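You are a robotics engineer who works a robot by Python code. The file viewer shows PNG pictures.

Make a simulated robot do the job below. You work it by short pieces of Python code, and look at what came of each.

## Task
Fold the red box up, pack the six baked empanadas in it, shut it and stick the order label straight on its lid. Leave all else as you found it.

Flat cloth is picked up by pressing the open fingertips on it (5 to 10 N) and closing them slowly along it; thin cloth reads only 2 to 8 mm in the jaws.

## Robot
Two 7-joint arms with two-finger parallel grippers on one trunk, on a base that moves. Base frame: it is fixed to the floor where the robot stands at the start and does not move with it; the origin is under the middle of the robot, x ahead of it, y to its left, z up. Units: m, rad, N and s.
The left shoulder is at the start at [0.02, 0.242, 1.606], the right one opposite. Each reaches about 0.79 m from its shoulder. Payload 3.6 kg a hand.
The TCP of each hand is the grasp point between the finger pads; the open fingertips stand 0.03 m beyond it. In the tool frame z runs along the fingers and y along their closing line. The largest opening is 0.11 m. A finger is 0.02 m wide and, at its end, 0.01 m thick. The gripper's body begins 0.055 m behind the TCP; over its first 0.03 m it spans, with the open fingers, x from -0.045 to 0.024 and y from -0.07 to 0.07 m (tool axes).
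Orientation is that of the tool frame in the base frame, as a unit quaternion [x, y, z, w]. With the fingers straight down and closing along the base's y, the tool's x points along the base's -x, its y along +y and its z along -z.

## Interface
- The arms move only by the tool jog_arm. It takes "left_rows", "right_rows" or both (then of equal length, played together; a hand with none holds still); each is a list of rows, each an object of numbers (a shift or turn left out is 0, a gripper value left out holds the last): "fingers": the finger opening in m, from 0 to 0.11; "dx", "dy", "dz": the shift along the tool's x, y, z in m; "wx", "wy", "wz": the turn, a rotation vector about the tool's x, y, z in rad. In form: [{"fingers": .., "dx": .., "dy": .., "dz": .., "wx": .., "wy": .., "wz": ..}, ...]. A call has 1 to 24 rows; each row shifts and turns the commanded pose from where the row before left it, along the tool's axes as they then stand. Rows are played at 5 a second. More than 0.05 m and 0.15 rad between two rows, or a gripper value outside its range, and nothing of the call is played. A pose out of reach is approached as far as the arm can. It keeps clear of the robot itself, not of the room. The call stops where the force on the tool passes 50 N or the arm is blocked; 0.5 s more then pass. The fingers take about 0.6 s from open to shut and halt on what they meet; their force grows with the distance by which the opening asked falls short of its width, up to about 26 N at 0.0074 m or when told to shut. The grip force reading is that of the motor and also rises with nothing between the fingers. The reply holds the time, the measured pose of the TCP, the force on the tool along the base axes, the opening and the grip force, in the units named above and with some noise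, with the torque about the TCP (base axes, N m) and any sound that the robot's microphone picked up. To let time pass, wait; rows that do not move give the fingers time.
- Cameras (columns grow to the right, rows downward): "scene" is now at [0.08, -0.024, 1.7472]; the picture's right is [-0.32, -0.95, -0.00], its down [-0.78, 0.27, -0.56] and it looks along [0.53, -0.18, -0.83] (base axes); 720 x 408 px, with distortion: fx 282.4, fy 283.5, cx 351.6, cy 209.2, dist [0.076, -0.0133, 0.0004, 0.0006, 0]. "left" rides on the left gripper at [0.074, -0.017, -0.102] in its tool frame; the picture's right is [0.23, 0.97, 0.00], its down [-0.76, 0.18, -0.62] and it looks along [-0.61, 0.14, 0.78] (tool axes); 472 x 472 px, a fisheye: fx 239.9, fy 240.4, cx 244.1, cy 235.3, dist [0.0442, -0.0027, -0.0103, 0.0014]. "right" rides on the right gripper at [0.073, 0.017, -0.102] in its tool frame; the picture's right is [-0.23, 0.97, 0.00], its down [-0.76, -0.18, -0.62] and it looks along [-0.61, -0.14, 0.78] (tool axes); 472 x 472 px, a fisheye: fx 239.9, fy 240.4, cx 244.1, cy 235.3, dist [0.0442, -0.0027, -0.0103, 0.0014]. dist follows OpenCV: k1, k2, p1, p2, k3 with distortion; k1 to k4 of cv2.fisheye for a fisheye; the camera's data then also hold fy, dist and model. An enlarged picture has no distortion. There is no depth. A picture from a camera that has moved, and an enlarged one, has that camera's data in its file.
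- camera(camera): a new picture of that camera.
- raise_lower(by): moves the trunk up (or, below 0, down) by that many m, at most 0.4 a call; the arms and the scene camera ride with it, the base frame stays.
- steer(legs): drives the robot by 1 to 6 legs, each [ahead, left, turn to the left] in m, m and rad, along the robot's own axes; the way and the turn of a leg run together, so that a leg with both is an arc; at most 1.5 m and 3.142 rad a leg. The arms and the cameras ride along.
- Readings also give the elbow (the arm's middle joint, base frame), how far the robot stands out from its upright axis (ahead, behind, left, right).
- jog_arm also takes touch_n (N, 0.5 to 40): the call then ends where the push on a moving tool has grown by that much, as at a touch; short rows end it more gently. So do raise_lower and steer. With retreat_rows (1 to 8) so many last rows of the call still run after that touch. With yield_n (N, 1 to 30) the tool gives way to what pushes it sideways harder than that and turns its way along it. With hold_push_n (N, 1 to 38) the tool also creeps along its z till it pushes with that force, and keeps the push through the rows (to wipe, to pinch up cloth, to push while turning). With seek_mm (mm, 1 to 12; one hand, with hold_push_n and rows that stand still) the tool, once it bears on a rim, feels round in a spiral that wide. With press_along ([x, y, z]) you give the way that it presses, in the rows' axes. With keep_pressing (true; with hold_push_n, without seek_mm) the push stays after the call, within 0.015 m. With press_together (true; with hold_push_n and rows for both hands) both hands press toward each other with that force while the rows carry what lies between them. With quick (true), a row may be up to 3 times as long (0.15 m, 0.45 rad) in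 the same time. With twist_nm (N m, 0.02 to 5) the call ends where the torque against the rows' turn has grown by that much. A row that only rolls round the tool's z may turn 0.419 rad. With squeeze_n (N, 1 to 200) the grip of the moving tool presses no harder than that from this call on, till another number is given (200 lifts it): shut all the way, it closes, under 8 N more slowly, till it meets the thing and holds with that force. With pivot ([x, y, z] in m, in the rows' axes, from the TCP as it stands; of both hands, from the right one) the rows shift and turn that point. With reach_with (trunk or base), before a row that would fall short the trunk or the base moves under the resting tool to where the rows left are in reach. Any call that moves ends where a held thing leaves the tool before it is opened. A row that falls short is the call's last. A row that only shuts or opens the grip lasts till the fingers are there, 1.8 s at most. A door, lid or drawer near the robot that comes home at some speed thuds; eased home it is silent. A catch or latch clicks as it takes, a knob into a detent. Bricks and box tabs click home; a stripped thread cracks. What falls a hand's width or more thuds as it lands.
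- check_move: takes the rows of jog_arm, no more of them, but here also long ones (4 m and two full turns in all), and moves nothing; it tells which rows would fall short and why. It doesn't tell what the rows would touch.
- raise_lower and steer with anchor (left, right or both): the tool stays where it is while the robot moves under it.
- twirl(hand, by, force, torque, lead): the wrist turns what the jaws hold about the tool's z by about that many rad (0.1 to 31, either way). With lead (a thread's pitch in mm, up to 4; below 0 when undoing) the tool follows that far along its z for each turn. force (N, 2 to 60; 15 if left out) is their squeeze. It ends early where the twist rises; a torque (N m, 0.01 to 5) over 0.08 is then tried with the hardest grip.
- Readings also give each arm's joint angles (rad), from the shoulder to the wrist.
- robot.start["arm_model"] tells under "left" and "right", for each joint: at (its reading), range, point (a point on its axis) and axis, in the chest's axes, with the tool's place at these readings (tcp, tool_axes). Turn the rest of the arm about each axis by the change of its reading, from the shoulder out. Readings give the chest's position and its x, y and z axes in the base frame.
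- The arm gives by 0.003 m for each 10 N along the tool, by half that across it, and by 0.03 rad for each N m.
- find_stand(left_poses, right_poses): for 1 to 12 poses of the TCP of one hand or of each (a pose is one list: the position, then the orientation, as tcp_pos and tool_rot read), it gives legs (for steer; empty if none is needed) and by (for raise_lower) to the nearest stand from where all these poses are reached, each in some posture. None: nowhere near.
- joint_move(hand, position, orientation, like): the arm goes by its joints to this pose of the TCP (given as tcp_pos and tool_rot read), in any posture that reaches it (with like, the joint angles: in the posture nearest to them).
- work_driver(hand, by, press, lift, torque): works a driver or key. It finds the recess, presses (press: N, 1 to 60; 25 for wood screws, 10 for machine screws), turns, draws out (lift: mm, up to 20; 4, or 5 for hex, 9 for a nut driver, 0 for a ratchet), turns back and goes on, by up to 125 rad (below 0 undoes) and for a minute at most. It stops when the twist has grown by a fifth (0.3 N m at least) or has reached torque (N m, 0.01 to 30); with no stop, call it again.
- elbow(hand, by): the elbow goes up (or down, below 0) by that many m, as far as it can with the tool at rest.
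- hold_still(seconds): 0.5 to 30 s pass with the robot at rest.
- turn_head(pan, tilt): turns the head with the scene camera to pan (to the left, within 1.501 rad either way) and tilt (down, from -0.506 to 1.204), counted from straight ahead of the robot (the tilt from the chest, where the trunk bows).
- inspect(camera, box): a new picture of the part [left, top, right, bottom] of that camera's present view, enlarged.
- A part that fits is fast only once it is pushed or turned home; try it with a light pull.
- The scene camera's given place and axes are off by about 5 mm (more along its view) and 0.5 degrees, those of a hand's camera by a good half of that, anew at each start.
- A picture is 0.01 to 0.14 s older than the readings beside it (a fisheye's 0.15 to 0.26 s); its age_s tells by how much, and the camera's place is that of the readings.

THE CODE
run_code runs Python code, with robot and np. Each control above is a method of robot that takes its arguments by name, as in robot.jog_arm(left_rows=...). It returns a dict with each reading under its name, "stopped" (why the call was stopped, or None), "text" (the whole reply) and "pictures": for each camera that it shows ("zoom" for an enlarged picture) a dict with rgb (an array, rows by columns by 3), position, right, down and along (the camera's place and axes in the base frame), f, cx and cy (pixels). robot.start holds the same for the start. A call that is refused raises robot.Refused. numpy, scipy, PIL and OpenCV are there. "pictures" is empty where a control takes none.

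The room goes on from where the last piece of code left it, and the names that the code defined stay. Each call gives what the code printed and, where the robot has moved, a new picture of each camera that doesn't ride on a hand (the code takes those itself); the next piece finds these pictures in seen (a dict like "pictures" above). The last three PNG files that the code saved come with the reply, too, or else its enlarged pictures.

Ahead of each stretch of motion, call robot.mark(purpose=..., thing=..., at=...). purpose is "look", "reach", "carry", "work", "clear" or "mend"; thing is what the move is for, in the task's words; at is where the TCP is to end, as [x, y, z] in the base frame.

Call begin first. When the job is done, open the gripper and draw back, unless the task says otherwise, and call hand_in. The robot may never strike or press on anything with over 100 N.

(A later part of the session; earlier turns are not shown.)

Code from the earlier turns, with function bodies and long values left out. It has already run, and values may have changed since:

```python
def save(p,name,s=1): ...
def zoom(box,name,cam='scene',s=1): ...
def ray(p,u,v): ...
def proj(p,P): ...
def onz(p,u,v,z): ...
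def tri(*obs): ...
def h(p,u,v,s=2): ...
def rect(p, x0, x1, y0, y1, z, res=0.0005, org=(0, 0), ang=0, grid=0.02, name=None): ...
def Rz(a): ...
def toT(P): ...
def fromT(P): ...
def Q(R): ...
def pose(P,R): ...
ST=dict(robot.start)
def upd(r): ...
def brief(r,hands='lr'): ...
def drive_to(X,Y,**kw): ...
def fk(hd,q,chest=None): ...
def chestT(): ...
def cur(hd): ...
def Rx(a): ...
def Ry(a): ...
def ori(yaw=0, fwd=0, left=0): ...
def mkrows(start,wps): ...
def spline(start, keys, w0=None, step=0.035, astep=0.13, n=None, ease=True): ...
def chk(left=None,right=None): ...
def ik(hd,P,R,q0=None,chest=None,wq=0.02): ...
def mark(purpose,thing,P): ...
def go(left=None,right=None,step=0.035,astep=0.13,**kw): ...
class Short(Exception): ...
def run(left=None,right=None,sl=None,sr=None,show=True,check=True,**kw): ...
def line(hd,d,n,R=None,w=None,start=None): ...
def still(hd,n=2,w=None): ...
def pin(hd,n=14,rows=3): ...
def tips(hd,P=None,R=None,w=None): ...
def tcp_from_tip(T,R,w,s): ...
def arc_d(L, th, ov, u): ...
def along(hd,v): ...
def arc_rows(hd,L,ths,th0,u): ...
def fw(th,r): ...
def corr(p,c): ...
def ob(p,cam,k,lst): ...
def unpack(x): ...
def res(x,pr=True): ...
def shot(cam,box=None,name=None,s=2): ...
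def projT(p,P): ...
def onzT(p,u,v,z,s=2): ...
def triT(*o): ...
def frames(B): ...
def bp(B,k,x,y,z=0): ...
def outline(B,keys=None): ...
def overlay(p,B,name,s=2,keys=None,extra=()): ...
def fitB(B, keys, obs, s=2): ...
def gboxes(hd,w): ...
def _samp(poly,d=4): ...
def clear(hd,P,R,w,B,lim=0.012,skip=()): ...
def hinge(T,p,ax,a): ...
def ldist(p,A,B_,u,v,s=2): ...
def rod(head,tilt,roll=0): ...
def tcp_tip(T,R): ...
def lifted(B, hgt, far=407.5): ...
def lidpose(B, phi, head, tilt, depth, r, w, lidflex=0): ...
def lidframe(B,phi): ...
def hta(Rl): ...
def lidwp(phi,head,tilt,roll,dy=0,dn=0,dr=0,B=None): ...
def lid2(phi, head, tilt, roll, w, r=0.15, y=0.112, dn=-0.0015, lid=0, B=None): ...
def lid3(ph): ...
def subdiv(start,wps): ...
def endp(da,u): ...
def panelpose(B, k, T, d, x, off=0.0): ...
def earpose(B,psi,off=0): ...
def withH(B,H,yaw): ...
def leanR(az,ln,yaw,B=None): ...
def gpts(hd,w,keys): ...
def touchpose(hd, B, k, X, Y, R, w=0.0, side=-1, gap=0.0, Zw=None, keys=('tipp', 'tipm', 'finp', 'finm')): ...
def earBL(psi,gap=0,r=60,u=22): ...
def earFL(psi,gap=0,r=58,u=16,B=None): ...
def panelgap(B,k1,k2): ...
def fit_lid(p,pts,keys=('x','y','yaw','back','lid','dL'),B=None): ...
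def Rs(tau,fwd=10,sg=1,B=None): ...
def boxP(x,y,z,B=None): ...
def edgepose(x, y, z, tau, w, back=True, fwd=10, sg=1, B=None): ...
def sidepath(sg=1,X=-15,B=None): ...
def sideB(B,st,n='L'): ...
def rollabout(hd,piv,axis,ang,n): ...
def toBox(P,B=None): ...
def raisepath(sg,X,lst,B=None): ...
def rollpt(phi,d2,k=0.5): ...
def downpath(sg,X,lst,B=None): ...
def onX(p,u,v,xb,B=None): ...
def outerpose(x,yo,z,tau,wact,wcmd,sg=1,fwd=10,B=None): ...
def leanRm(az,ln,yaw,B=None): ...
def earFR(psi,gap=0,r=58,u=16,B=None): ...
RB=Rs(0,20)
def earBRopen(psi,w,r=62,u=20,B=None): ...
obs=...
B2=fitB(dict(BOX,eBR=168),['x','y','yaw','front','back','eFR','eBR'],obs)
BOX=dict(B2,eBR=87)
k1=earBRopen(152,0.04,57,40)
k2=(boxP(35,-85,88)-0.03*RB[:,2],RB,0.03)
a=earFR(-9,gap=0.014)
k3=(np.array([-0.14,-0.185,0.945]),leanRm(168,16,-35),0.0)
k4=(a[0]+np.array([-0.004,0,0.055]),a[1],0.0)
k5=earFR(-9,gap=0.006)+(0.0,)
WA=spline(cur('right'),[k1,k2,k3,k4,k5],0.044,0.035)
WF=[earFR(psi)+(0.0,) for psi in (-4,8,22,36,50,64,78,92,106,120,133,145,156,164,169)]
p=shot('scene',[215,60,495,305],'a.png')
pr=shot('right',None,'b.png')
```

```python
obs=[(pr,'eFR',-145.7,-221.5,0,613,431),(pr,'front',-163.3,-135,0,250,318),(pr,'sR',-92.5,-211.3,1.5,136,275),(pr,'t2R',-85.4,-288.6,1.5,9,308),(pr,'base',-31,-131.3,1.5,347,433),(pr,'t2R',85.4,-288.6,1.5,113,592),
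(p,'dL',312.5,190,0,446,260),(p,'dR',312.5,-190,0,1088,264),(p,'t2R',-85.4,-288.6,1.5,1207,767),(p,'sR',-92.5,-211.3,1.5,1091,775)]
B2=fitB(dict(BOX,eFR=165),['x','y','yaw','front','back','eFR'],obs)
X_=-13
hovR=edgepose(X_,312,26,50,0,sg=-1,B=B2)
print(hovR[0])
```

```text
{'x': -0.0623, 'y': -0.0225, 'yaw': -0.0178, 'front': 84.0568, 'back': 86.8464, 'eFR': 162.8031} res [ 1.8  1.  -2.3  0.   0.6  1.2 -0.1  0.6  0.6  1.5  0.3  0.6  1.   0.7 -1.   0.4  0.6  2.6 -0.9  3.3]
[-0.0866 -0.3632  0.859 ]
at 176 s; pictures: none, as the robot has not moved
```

```python
BOX=dict(BOX,eFR=86,eBR=87,front=84.3,back=88.3)
P0,R0=cur('right')
k0=(P0+np.array([-0.003,0.001,0]),R0)
a=earFR(150);k1=(a[0]+np.array([0,0,0.03]),a[1])
k2=(boxP(-50,-105,95)-0.03*R0[:,2],leanRm(70,8,-15))
k3=(np.array([-0.085,-0.25,0.948]),Rs(22,10,-1))
k4=(np.array([-0.082,-0.335,0.91]),Rs(42,10,-1))
hovR=edgepose(X_,312,26,50,0,sg=-1)
WA=[k0]+spline(k0,[k1,k2,k3,k4,hovR[:2]],None,0.035)
for q in WA[3:]: print(q[0],clear('right',q[0],q[1],0,BOX,0.01))
mark('reach','red box: right side panel',hovR[0])
r=run(right=WA,show=False)
ax=Rz(BOX['yaw'])@np.array([1.,0,0]);pivL=boxP(-13,139.5,-1.2+11)
wps=rollabout('left',pivL,ax,6.1*-1*-1 if False else -6.1*-1*-1,4) if False else rollabout('left',pivL,ax,-6.1,4)
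mark('work','red box: tip it to lift the right side panel',wps[-1][0])
r=run(left=wps+[wps[-1]]*2)
p=shot('scene',[215,60,495,305],'a.png')
pr=shot('right',None,'b.png')
```

```text
[-0.1072 -0.1288  0.9466] []
[-0.1034 -0.1507  0.9473] []
[-0.0955 -0.1863  0.9478] []
[-0.0878 -0.2256  0.948 ] []
[-0.0845 -0.2596  0.9473] []
[-0.0831 -0.2925  0.9374] []
[-0.0822 -0.3224  0.9201] []
[-0.0819 -0.3442  0.8996] []
[-0.0819 -0.3582  0.8743] []
[-0.0818 -0.3639  0.859 ] []
t=179.9 stopped=None
left P=[-0.0761  0.1149  0.8529] z=[ 0.178 -0.102 -0.979] y=[ 0.016  0.995 -0.101] F=[-2.4 -1.2 20.4] T=[ 0.1  -0.36  0.11] w=0.0090 g=25.8
right P=[-0.0818 -0.363   0.8572] z=[ 0.184  0.754 -0.63 ] y=[0.008 0.64  0.768] F=[ 0.6  0.1 -0.5] T=[ 0.02  0.02 -0.03] w=0.0002 g=18.5
left joints allow a turn about the tool's z of: [4.887, -1.92]
at 180 s; pictures: scene, a.png, b.png
```

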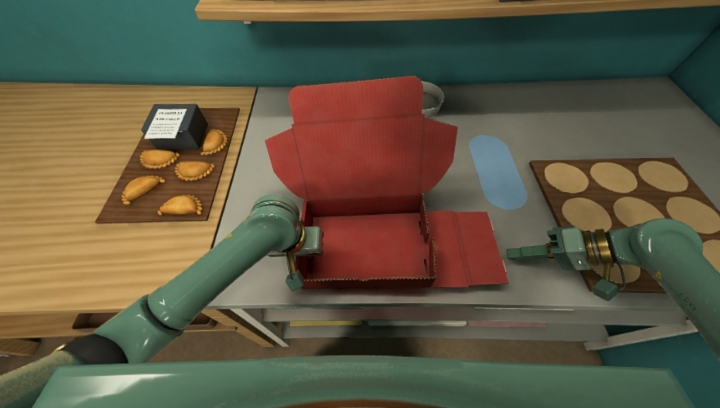

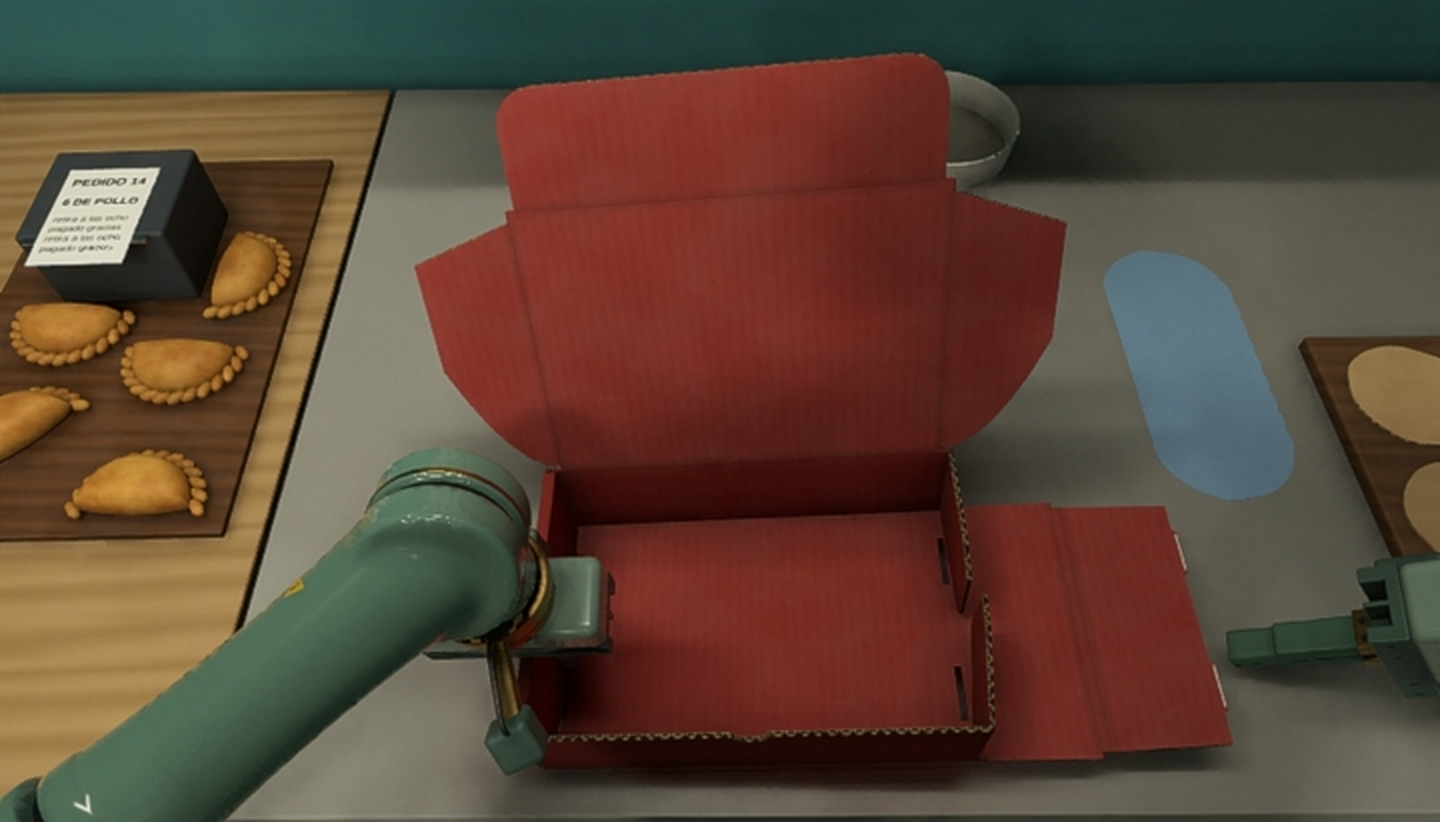

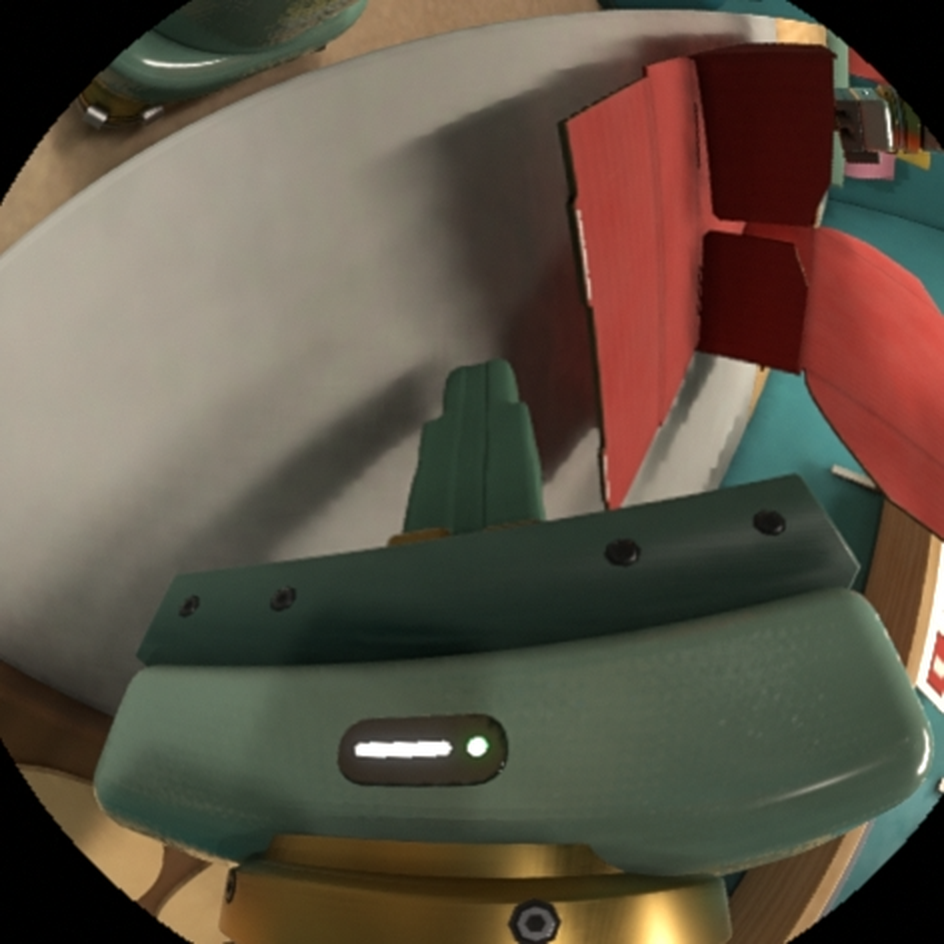

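```python
a=triT((p,1232,744),(pr,564,124));print(a,toBox(a[0]))
a=triT((p,1103,758),(pr,645,67));print(a,toBox(a[0]))
obs=[(p,'dL',312.5,190,0,415,268),(p,'dR',312.5,-190,0,1067,222),(p,'t2R',-85.4,-288.6,1.5,1232,744),(p,'t2R',85.4,-288.6,1.5,1165,506),(p,'sR',-92.5,-211.3,1.5,1103,758),(p,'sR',92.5,-211.3,1.5,1049,503),
(p,'base',-65,-131.3,1.5,965,719),(p,'base',-31,-131.3,1.5,959,666),(p,'base',65,-131.3,1.5,940,538),(p,'front',-163.3,-135,0,992,728),(p,'eBR',161.5,-135,0,951,453),(p,'eBR',145.7,-221.5,0,970,580),(p,'eFR',-145.7,-221.5,0,986,596),
(pr,'t2R',-85.4,-288.6,0,564,124),(pr,'sR',-92.5,-211.3,1.5,645,67)]
B2=fitB(dict(BOX,roll=-5,z=0.012),['x','y','yaw','z','roll','front','back','eFR','eBR','sR'],obs)
```

```text
(array([-0.148 , -0.3094,  0.8606]), array([0.0008, 0.0008])) [ -85.3 -287.7   38.9]
(array([-0.1539, -0.2321,  0.8525]), array([0.001, 0.001])) [ -92.6 -210.6   30.8]
{'x': -0.0582, 'y': -0.0226, 'yaw': -0.0158, 'z': 0.0116, 'roll': -5.381, 'front': 85.5443, 'back': 88.1757, 'eFR': 83.8454, 'eBR': 88.6892, 'sR': -0.3283} res [ 1.3  0.6 -0.5  1.5 -0.5  0.7 -0.6  1.2 -0.   0.4  0.3  0.6 -0.3 -0.4 -0.7  1.1  0.3  1.7  0.9 -0.1  0.5 -0.3 -0.1 -1.2  0.  -0.  -0.5  0.9  3.1  0.9]
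at 180 s; pictures: none, as the robot has not moved
```

```python
BOX=dict(BOX,x=-0.058,y=-0.023,yaw=-0.017,eFR=84,eBR=88.5)
X_=-13;sg=-1
under=[edgepose(X_,298,21,50,0,sg=sg),edgepose(X_,284,20.5,50,0,sg=sg),edgepose(X_,273.5,20.5,50,0,sg=sg),edgepose(X_,273,25,50,0,sg=sg)]
mark('reach','red box: right side panel',under[-1][0])
r=run(right=under,show=False)
LST=((12.5,137,50,0),(15.5,137,50,0),(19.5,137,50,0),(25,137,50,0),(32,136.5,50,0),(40,136,49,0),(48,135,47,0.0),(56,134,44,0.0),(64,133,41,0.0),(72,132,38,0.004),(79,131.5,35,0.009))
L=raisepath(sg,X_,LST)
L+=[edgepose(X_,150,131.5,32,0.013,sg=sg),edgepose(X_,138,132,29,0.018,sg=sg)]
for phi,d,tau,w in ((14,53,25,0.024),(26,53.5,20,0.031),(38,54.5,15,0.038),(50,55.5,10,0.045),(62,56.5,6,0.053),(74,58,2,0.060),(86,59.5,0,0.066)):
    L.append(edgepose(X_,*rollpt(phi,d),tau,w,sg=sg))
y,z=rollpt(98,51);L.append(edgepose(X_,y,z,0,(149-y)/1000,back=False,sg=sg))
Ll=rollabout('left',pivL,ax,6.6,4)
mark('work','red box: right side wall',L[-1][0])
r=run(right=L+[L[-1]]*2,left=Ll)
print(L[-1][0])
p=shot('scene',[215,60,495,305],'a.png')
pr=shot('right',None,'b.png')
```

```text
t=186.4 stopped=None
left P=[-0.0745  0.1117  0.8544] z=[ 0.176 -0.005 -0.984] y=[ 0.015  1.    -0.002] F=[-3.4 -1.1 19.9] T=[-0.2  -0.26  0.05] w=0.0090 g=25.7
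right P=[-0.0781 -0.1375  0.923 ] z=[ 0.176 -0.001 -0.984] y=[0.02  1.    0.002] F=[-1.3 -0.6  2.7] T=[0.1  0.07 0.01] w=0.0667 g=0.1
left joints allow a turn about the tool's z of: [4.887, -1.745]
right joints allow a turn about the tool's z of: [1.571, -4.887]
[-0.0782 -0.1384  0.9232]
at 186 s; pictures: scene, a.png, b.png
```

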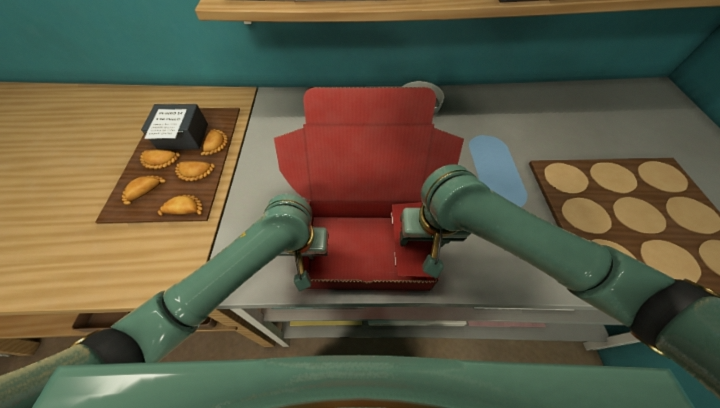

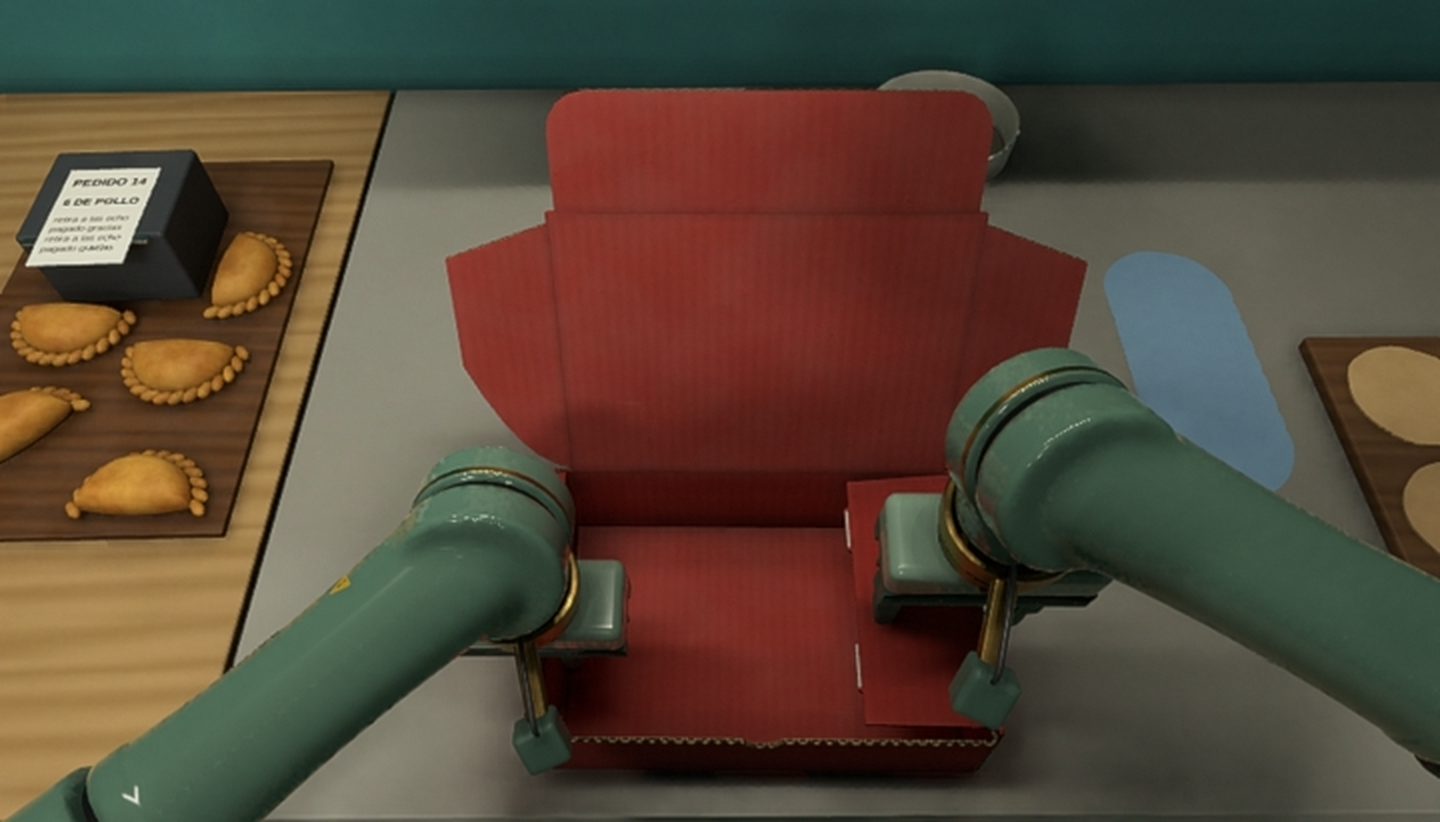

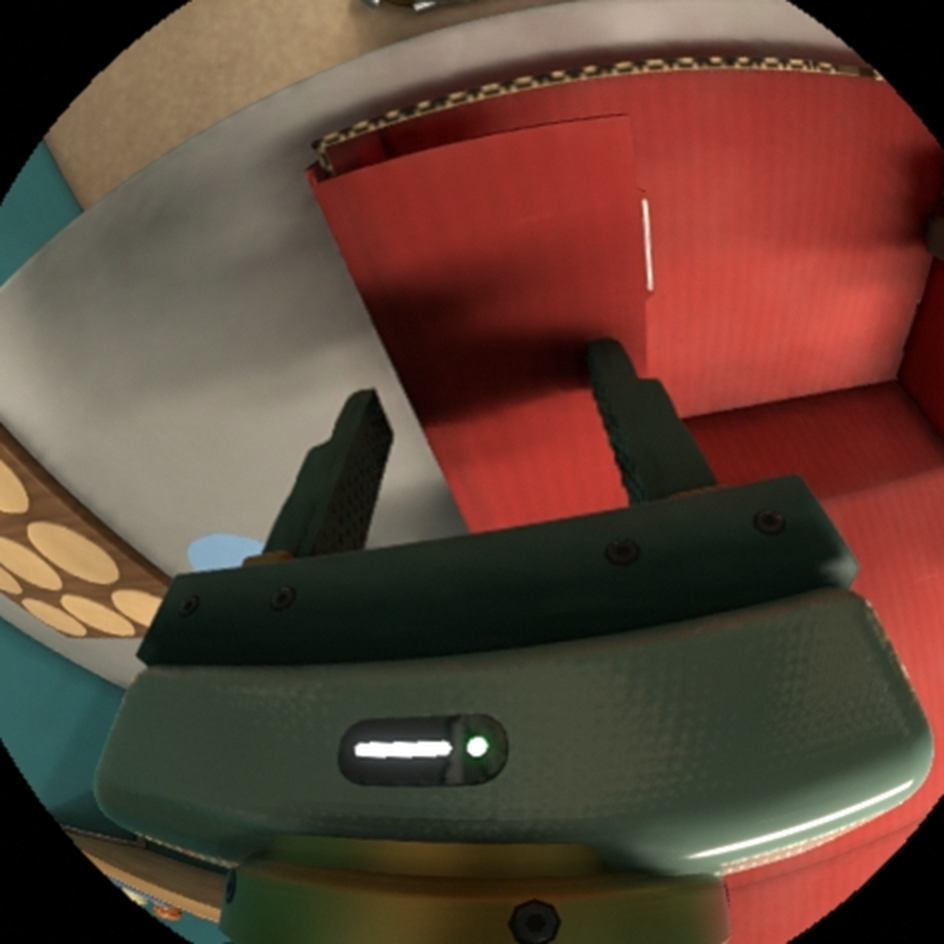

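```python
BOX['y']=-0.0233
DR=((104,52,146.5),(112,54,143.5),(120,56,141.8),(128,58,141),(136,60,140.8),(143,62,140.8),(149,64,140.8),(154,65.5,140.8),(158,67,140.8),(161,67.5,140.6))
L=downpath(-1,X_,DR)
zt=10.5
for wa,wc,tau in ((0.028,0.027,0.5),(0.025,0.021,2),(0.021,0.016,3),(0.017,0.011,3.5),(0.014,0.006,2.5),(0.011,0.002,1),(0.0095,0.0,0),(0.0095,0.0,0)):
    L.append(outerpose(X_,140.0,zt,tau,wa,wc,sg=-1))
for a in L: print(a[0],round(a[2],4))
mark('work','red box: right inner wall',L[-1][0])
r=run(right=L)
if ST['right_width']<0.0105:
    mark('work','red box: right tabs into their slots',cur('right')[0]+np.array([0,0,-0.005]))
    r=upd(robot.jog_arm(right_rows=[{'dy':-0.001,'fingers':0.0},{'dy':-0.001}]+[{'dx':0.0}]*5,squeeze_n=15,hold_push_n=33,press_along=along('right',[0,0,-1])));brief(r)
pr=shot('right',None,'b.png')
pz=shot('right',[125,75,245,195],'a.png')
```

```text
[-0.0781 -0.1366  0.9146] 0.0657
[-0.0781 -0.1352  0.9069] 0.0625
[-0.0781 -0.1351  0.899 ] 0.0594
[-0.0781 -0.136   0.8912] 0.056
[-0.0782 -0.1378  0.8836] 0.052
[-0.0782 -0.1399  0.8771] 0.0477
[-0.0782 -0.142   0.8717] 0.0434
[-0.0783 -0.1441  0.8675] 0.0393
[-0.0783 -0.1459  0.8642] 0.0357
[-0.0783 -0.1474  0.8624] 0.0324
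[-0.0784 -0.1492  0.8619] 0.027
[-0.0784 -0.1515  0.8622] 0.021
[-0.0784 -0.154   0.8623] 0.016
[-0.0785 -0.1563  0.8622] 0.011
[-0.0785 -0.1573  0.862 ] 0.006
[-0.0785 -0.158   0.8618] 0.002
[-0.0785 -0.1582  0.8617] 0.0
[-0.0785 -0.1582  0.8617] 0.0
t=190.5 stopped=None
left P=[-0.074   0.1123  0.8544] z=[ 0.178 -0.005 -0.984] y=[ 0.015  1.    -0.002] F=[-2.9  1.2 20. ] T=[-0.19 -0.63  0.06] w=0.0090 g=25.7
right P=[-0.0776 -0.157   0.8653] z=[ 0.17  -0.004 -0.985] y=[ 0.017  1.    -0.001] F=[1.7 0.3 9.3] T=[-0.01  0.5  -0.02] w=0.0092 g=25.6
right joints allow a turn about the tool's z of: [1.92, -4.887]
t=192.0 stopped=None
left P=[-0.074   0.1122  0.8544] z=[ 0.176 -0.007 -0.984] y=[ 0.017  1.    -0.004] F=[ 0.7 -1.2 20.5] T=[-0.14  0.08  0.03] w=0.0090 g=26.1
right P=[-0.0784 -0.1582  0.8539] z=[ 0.172 -0.001 -0.985] y=[0.012 1.    0.001] F=[-0.1  2.5 31. ] T=[ 0.13  0.22 -0.04] w=0.0094 g=15.5
right joints allow a turn about the tool's z of: [2.094, -4.887]
heard: click, click
at 192 s; pictures: scene, b.png, a.png
```

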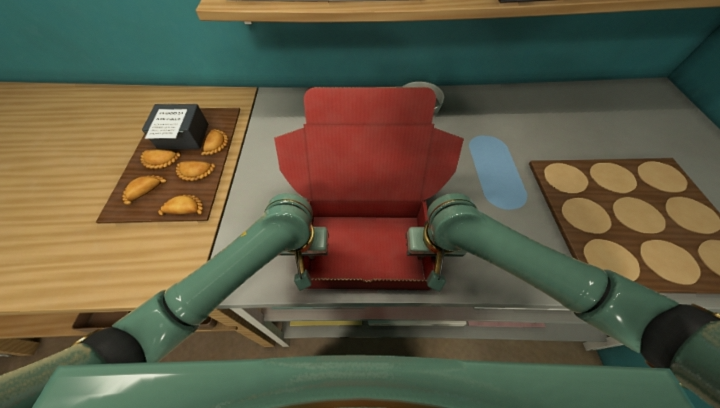

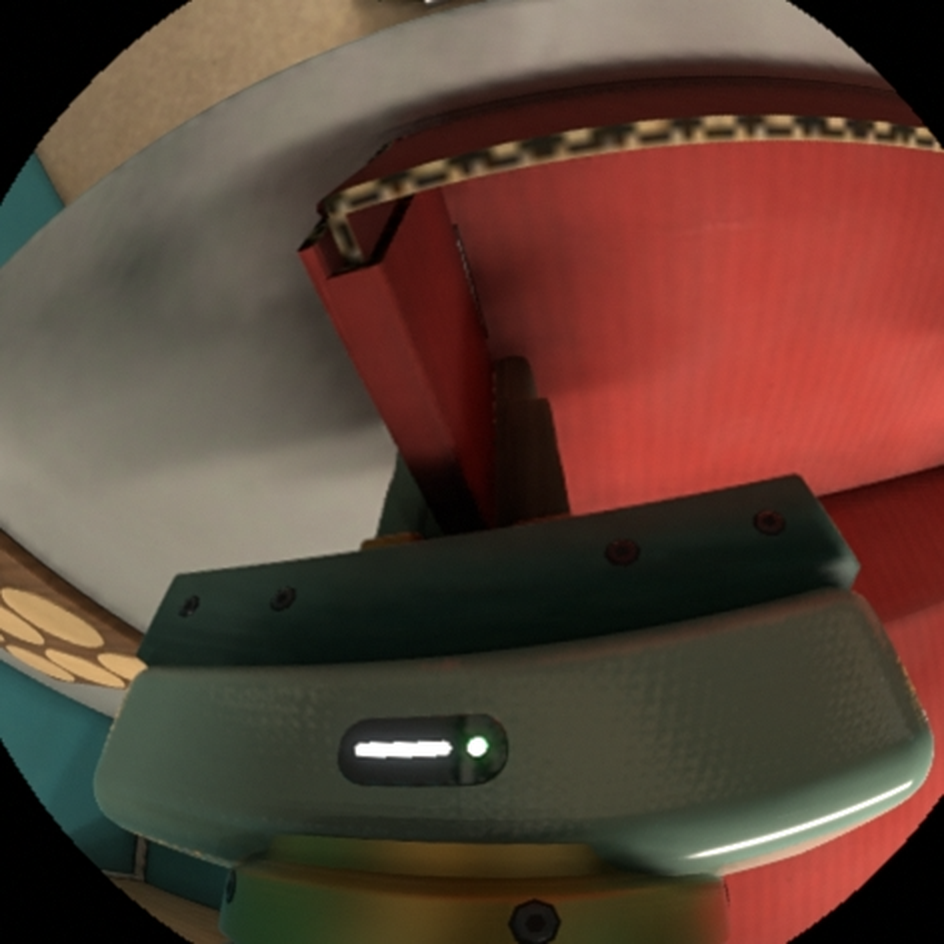

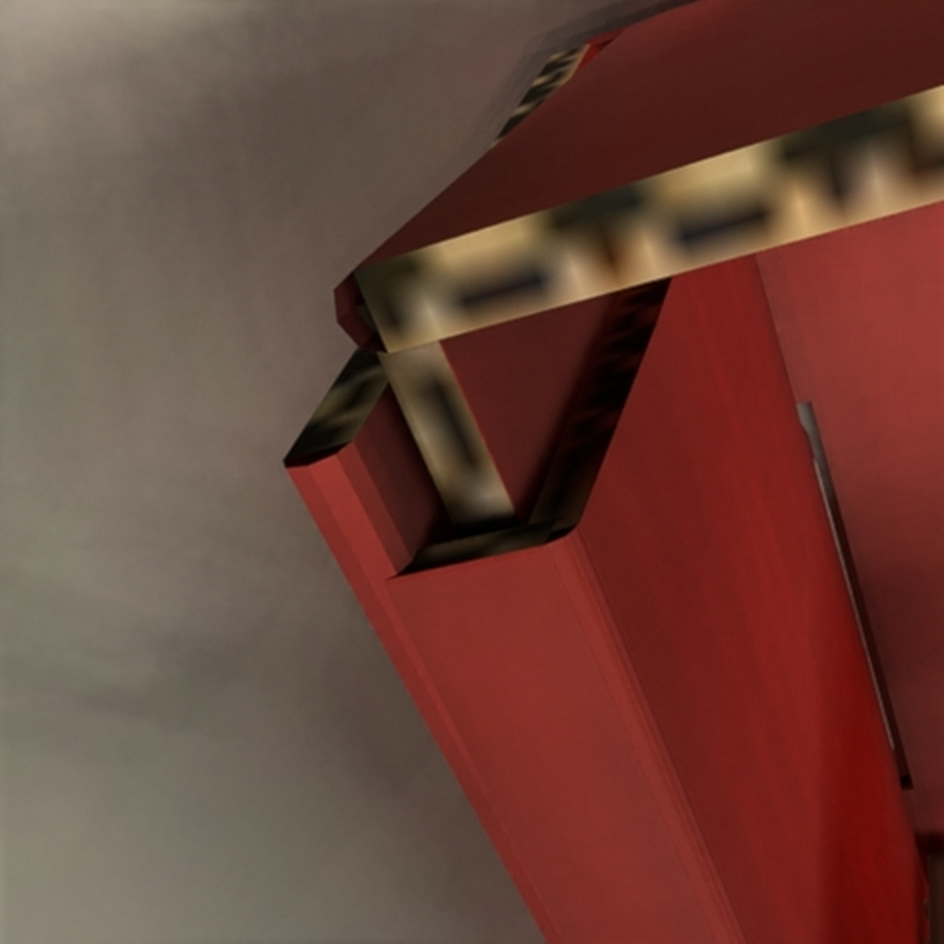

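```python
pe=shot('scene',[95,90,245,230],'a.png')
pe1=shot('scene',[110,140,220,222],'b.png')
pe2=shot('scene',[135,95,240,170],'c.png')
print(toT(pe['position']),pe['rgb'].shape)
for hd in ('left','right'):
    P,R,J=fk(hd,ST[hd+'_joint angles']);print(hd,np.round(J[1],3),np.round(J[3],3),np.round(J[5],3))
```

```text
[-0.3412  0.0087  1.441 ] (411, 720, 3)
left [-0.409  0.247  1.292] [-0.303  0.327  1.008] [-0.11   0.114  1.042]
right [-0.411 -0.236  1.292] [-0.285 -0.389  1.05 ] [-0.112 -0.157  1.042]
at 192 s; pictures: a.png, b.png, c.png
```

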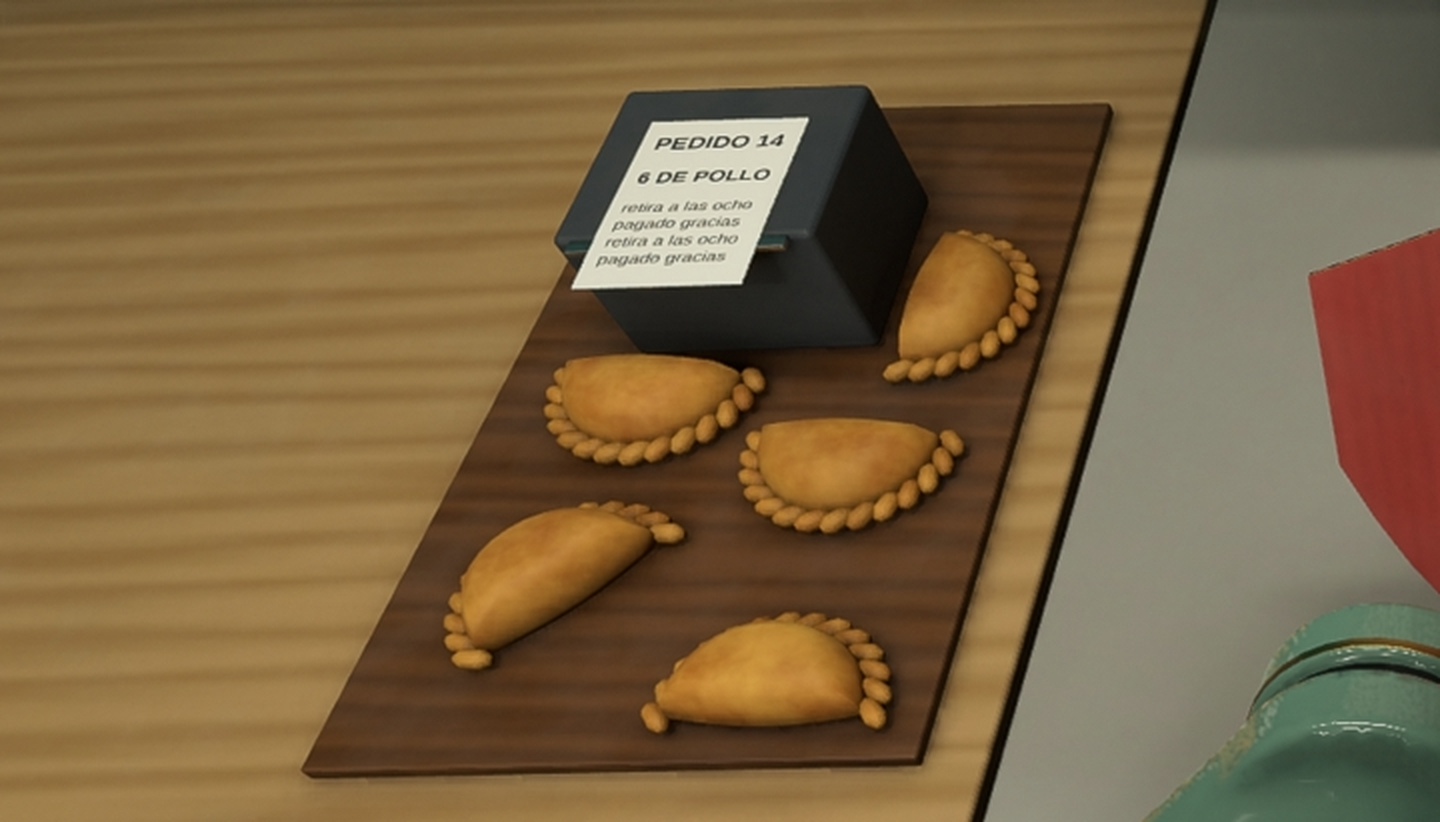

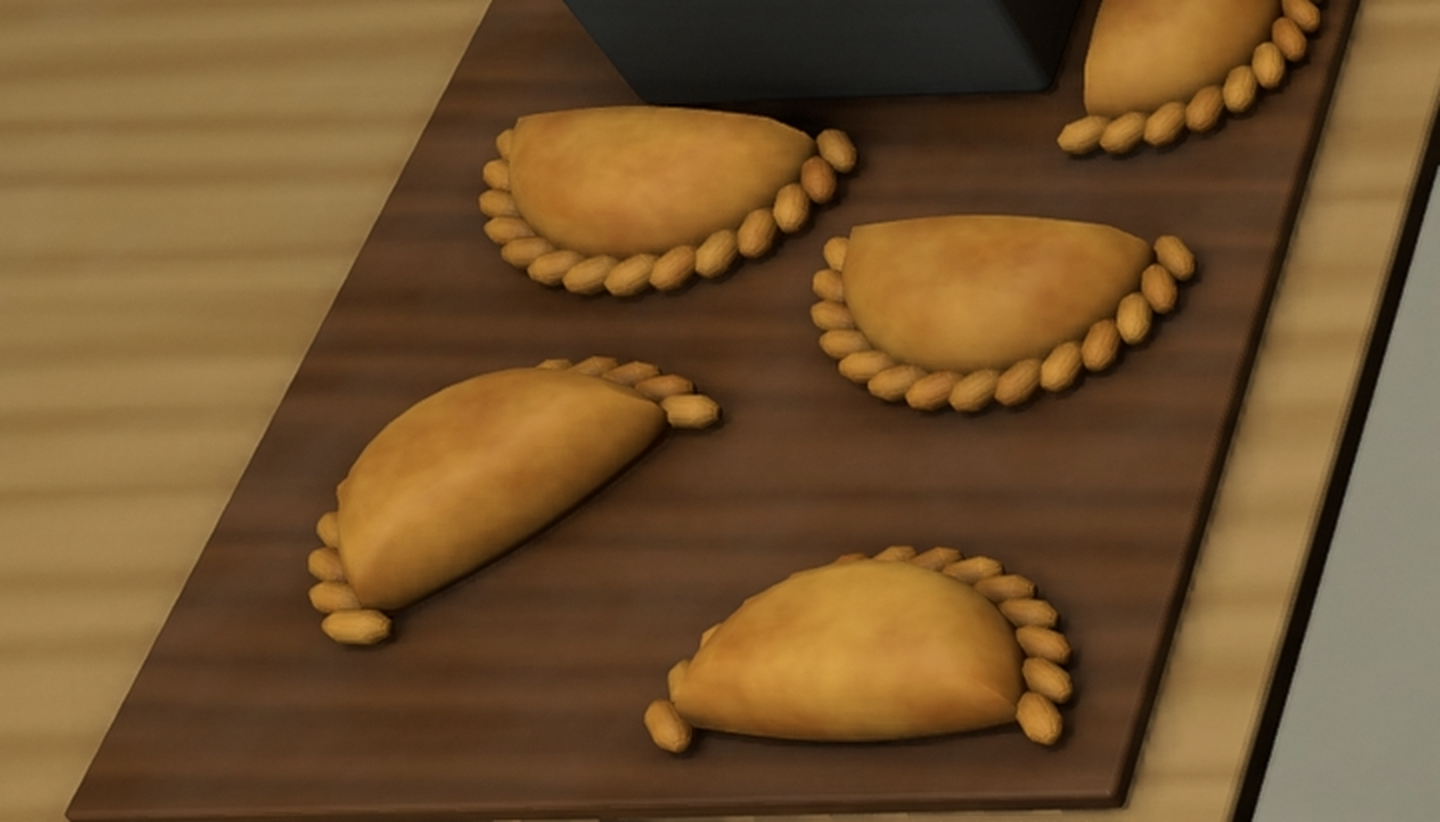

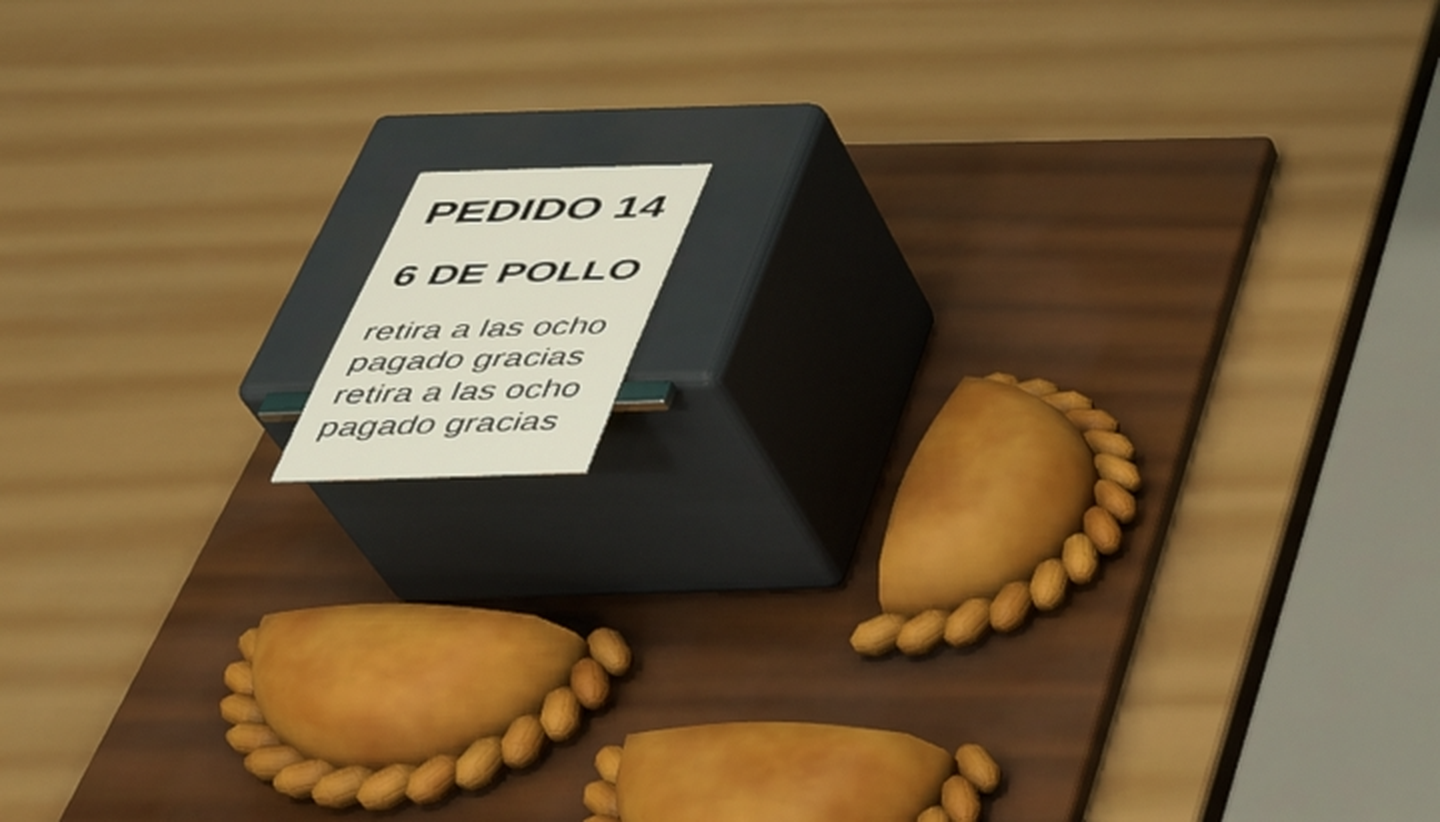

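```python
zb=0.829
print('board',[onzT(pe,*uv,zb) for uv in ((304,768),(921,757),(1111,105))],onzT(pe,921,765,0.8205))
zk=zb+0.005
E={}
for n,pic,a,b,c in ((1,pe1,(668,727),(1040,718),(897,556)),(2,pe1,(357,627),(691,411),None),(3,pe1,(838,253),(1175,257),(972,391)),(4,pe1,(508,143),(837,150),(629,275)),(5,pe2,(876,635),(975,384),(1116,500))):
    A=onzT(pic,*a,zk);B_=onzT(pic,*b,zk);M=(A+B_)/2;d=(B_-A);Ln=np.linalg.norm(d)
    s='E%d mid %s len %.4f dir %.1f'%(n,M,Ln,np.degrees(np.arctan2(d[1],d[0])))
    if c: C=onzT(pic,*c,zk);nn=np.array([-d[1],d[0],0])/Ln;s+=' crimp off %.4f along %.4f'%((C-M)@nn,(C-M)@d/Ln)
    print(s);E[n]=(A,B_)
for uv in ((400,598),(842,586),(934,320)): print('printer foot',onzT(pe2,*uv,zb))
for z in (0.90,0.905,0.91,0.915): print(z,[onzT(pe2,*uv,z)[:2] for uv in ((240,390),(722,383),(822,104),(378,118))])
for z in (0.905,0.91): print('label',z,[onzT(pe2,*uv,z)[:2] for uv in ((272,482),(588,472),(712,164),(420,172))])
```

```text
board [array([0.0216, 0.6251, 0.829 ]), array([0.0257, 0.3673, 0.829 ]), array([0.4463, 0.3747, 0.829 ])] [0.0268 0.3712 0.8205]
E1 mid [0.0432 0.4363 0.834 ] len 0.0918 dir -88.6 crimp off 0.0509 along -0.0039
E2 mid [0.1072 0.5417 0.834 ] len 0.0921 dir -41.3
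E3 mid [0.1962 0.4428 0.834 ] len 0.0941 dir -91.2 crimp off -0.0479 along 0.0058
E4 mid [0.2376 0.5501 0.834 ] len 0.0950 dir -92.0 crimp off -0.0478 along 0.0066
E5 mid [0.2888 0.4338 0.834 ] len 0.0949 dir -0.9 crimp off -0.0507 along 0.0026
printer foot [0.2604 0.5691 0.829 ]
printer foot [0.264 0.452 0.829]
printer foot [0.3682 0.4551 0.829 ]
0.9 [array([0.2617, 0.5692]), array([0.2633, 0.45  ]), array([0.3707, 0.4558]), array([0.3659, 0.5726])]
0.905 [array([0.2561, 0.564 ]), array([0.2578, 0.4459]), array([0.3642, 0.4516]), array([0.3594, 0.5674])]
0.91 [array([0.2505, 0.5589]), array([0.2522, 0.4419]), array([0.3576, 0.4475]), array([0.3528, 0.5622])]
0.915 [array([0.245 , 0.5537]), array([0.2466, 0.4378]), array([0.351 , 0.4434]), array([0.3463, 0.557 ])]
label 0.905 [array([0.2241, 0.544 ]), array([0.227 , 0.4689]), array([0.3401, 0.4734]), array([0.3376, 0.5486])]
label 0.91 [array([0.2189, 0.539 ]), array([0.2217, 0.4646]), array([0.3338, 0.4691]), array([0.3312, 0.5436])]
at 192 s; pictures: none, as the robot has not moved
```

```python
def fs(left=None,right=None):
    kw={}
    if left: kw['left_poses']=[pose(*q[:2]) for q in left]
    if right: kw['right_poses']=[pose(*q[:2]) for q in right]
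    r=robot.find_stand(**kw);print(r['text'].replace('\n',' | '));return r
g6=(np.array([0.395,0.51,0.862]),ori(0,15,0))
g5=(np.array([0.29,0.415,0.862]),ori(0,20,0))
g4=(np.array([0.215,0.55,0.862]),ori(0,20,0))
g1=(np.array([0.065,0.436,0.862]),ori(-90,0,0))
for name,ps in (('g6',[g6]),('g5',[g5]),('g4',[g4]),('g1',[g1])):
    print(name);fs(ps)
for yb in (-0.02,0.15):
    bx=[(np.array([-0.02,yb-0.08,0.856]),ori(0,20,0)),(np.array([-0.1,yb-0.08,0.856]),ori(0,20,0)),(np.array([-0.1,yb+0.08,0.856]),ori(0,20,0))]
    print('box',yb);fs(bx);fs(bx+[g6,g5,g4,g1]);fs(bx+[g5,g4,g1])
print([k for k in robot.start.keys()])
```

```text
g6
legs: [[0.075, 0.6, 0.0], [0.0, 0.0, -1.047]] | by: -0.2
g5
legs: [[0.0, 0.15, 0.0], [0.0, 0.0, -0.262]] | by: -0.3
g4
legs: [[0.0, 0.15, 0.0]] | by: -0.3
g1
legs: [] | by: -0.2
box -0.02
legs: [] | by: -0.2
legs: [[0.0, 0.225, 0.0], [0.0, 0.0, -0.524]] | by: -0.3
legs: [[0.0, 0.15, 0.0], [0.0, 0.0, -0.524]] | by: -0.2
box 0.15
legs: [] | by: 0.0
legs: [[0.0, 0.375, 0.0], [0.0, 0.0, -0.524]] | by: -0.3
legs: [[0.0, 0.3, 0.0], [0.0, 0.0, -0.524]] | by: -0.2
['stopped', 'text', 't', 'left_tcp_pos', 'left_tool_rot', 'left_ft_force', 'left_ft_torque', 'left_width', 'left_gripper_force', 'left_joint angles', 'left_elbow', 'right_tcp_pos', 'right_tool_rot', 'right_ft_force', 'right_ft_torque', 'right_width', 'right_gripper_force', 'right_joint angles', 'right_elbow', 'trunk travel left (down, up)', 'robot x, y, heading', 'stands out', 'chest position', 'chest axes', 'head pan, tilt', 'pictures', 'arm_model']
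at 192 s; pictures: scene
```

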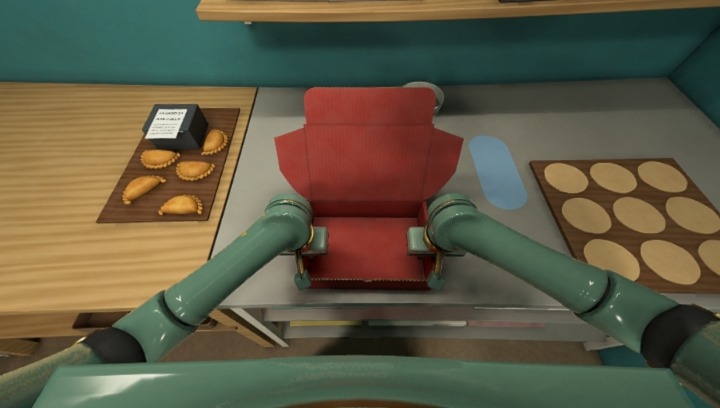

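```python
for X in (0.12,0.16,0.2,0.24,0.28,0.32,0.36,0.4,0.44,0.48):
    P=np.array([X,0.247,0.862]);R=ori(0,10,0)
    c=robot.check_move(left_rows=mkrows(cur('left'),[(cur('left')[0]+np.array([0,0,0.15]),R),(P+np.array([0,0,0.1]),R),(P,R)]))
    print(X,c['text'][:420].replace('\n',' | '))
```

```text
0.12 every row is in reach
0.16 every row is in reach
0.2 left hand would fall short: row 3 (row 3: the arm is stretched; short by 0.052 m and 0.0 rad; the last pose is in reach with the trunk moved by -0.15 m; with reach_with the robot looks for a place from which the rows are in reach)
0.24 left hand would fall short: row 2, 3 (row 2: the arm is stretched; short by 0.029 m and 0.0 rad; the last pose is in reach with the trunk moved by -0.2 m; with reach_with the robot looks for a place from which the rows are in reach)
0.28 left hand would fall short: row 2, 3 (row 2: the arm is stretched; short by 0.071 m and 0.0 rad; the last pose is in reach with the trunk moved by -0.3 m; with reach_with the robot looks for a place from which the rows are in reach)
0.32 left hand would fall short: row 2, 3 (row 2: the arm is stretched; short by 0.112 m and 0.0 rad; the last pose is in reach with the trunk moved by -0.4 m; with reach_with the robot looks for a place from which the rows are in reach)
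0.36 left hand would fall short: row 2, 3 (row 2: the arm is stretched; short by 0.153 m and 0.0 rad; the last pose is in reach with the trunk moved by -0.4 m; with reach_with the robot looks for a place from which the rows are in reach)
0.4 left hand would fall short: row 2, 3 (row 2: the arm is stretched; short by 0.194 m and 0.0 rad; no clear posture reaches the last pose from here; it does with the base 0.2 m ahead and 0.0 to the left and the trunk moved by -0.15; with reach_with the robot looks for a place from which the rows are in reach)
0.44 left hand would fall short: row 2, 3 (row 2: the arm is stretched; short by 0.236 m and 0.0 rad; no clear posture reaches the last pose from here; it does with the base 0.2 m ahead and 0.0 to the left and the trunk moved by -0.3; with reach_with the robot looks for a place from which the rows are in reach)
0.48 left hand would fall short: row 2, 3 (row 2: the arm is stretched; short by 0.275 m and 0.0 rad; no clear posture reaches the last pose from here; it does with the base 0.2 m ahead and 0.0 to the left and the trunk moved by -0.3; with reach_with the robot looks for a place from which the rows are in reach)
at 192 s; pictures: scene
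```

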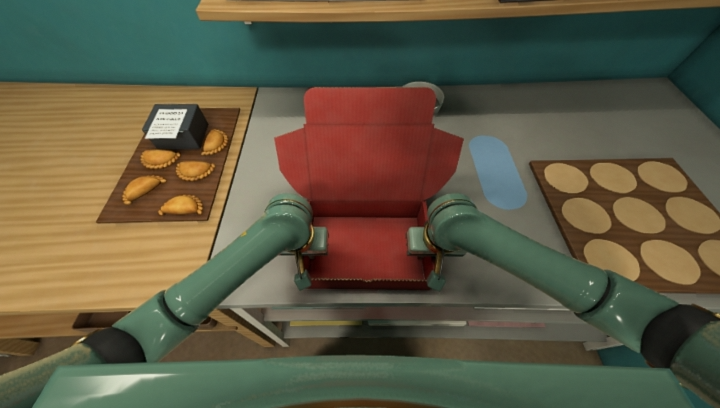

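```python
print(robot.start['stands out'],robot.start['chest position'],robot.start['left_tcp_pos'],robot.start['left_elbow'])
pu=shot('scene',[40,280,380,375],'a.png')
pl=shot('left',None,'b.png')
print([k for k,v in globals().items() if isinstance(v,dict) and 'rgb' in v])
```

```text
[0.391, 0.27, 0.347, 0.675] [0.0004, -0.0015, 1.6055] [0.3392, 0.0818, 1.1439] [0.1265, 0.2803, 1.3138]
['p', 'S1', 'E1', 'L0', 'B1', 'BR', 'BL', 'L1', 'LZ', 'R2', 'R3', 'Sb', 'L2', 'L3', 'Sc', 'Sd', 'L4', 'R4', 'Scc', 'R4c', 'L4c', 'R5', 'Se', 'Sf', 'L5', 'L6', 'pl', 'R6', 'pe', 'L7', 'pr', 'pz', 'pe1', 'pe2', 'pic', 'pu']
at 192 s; pictures: a.png, b.png
```

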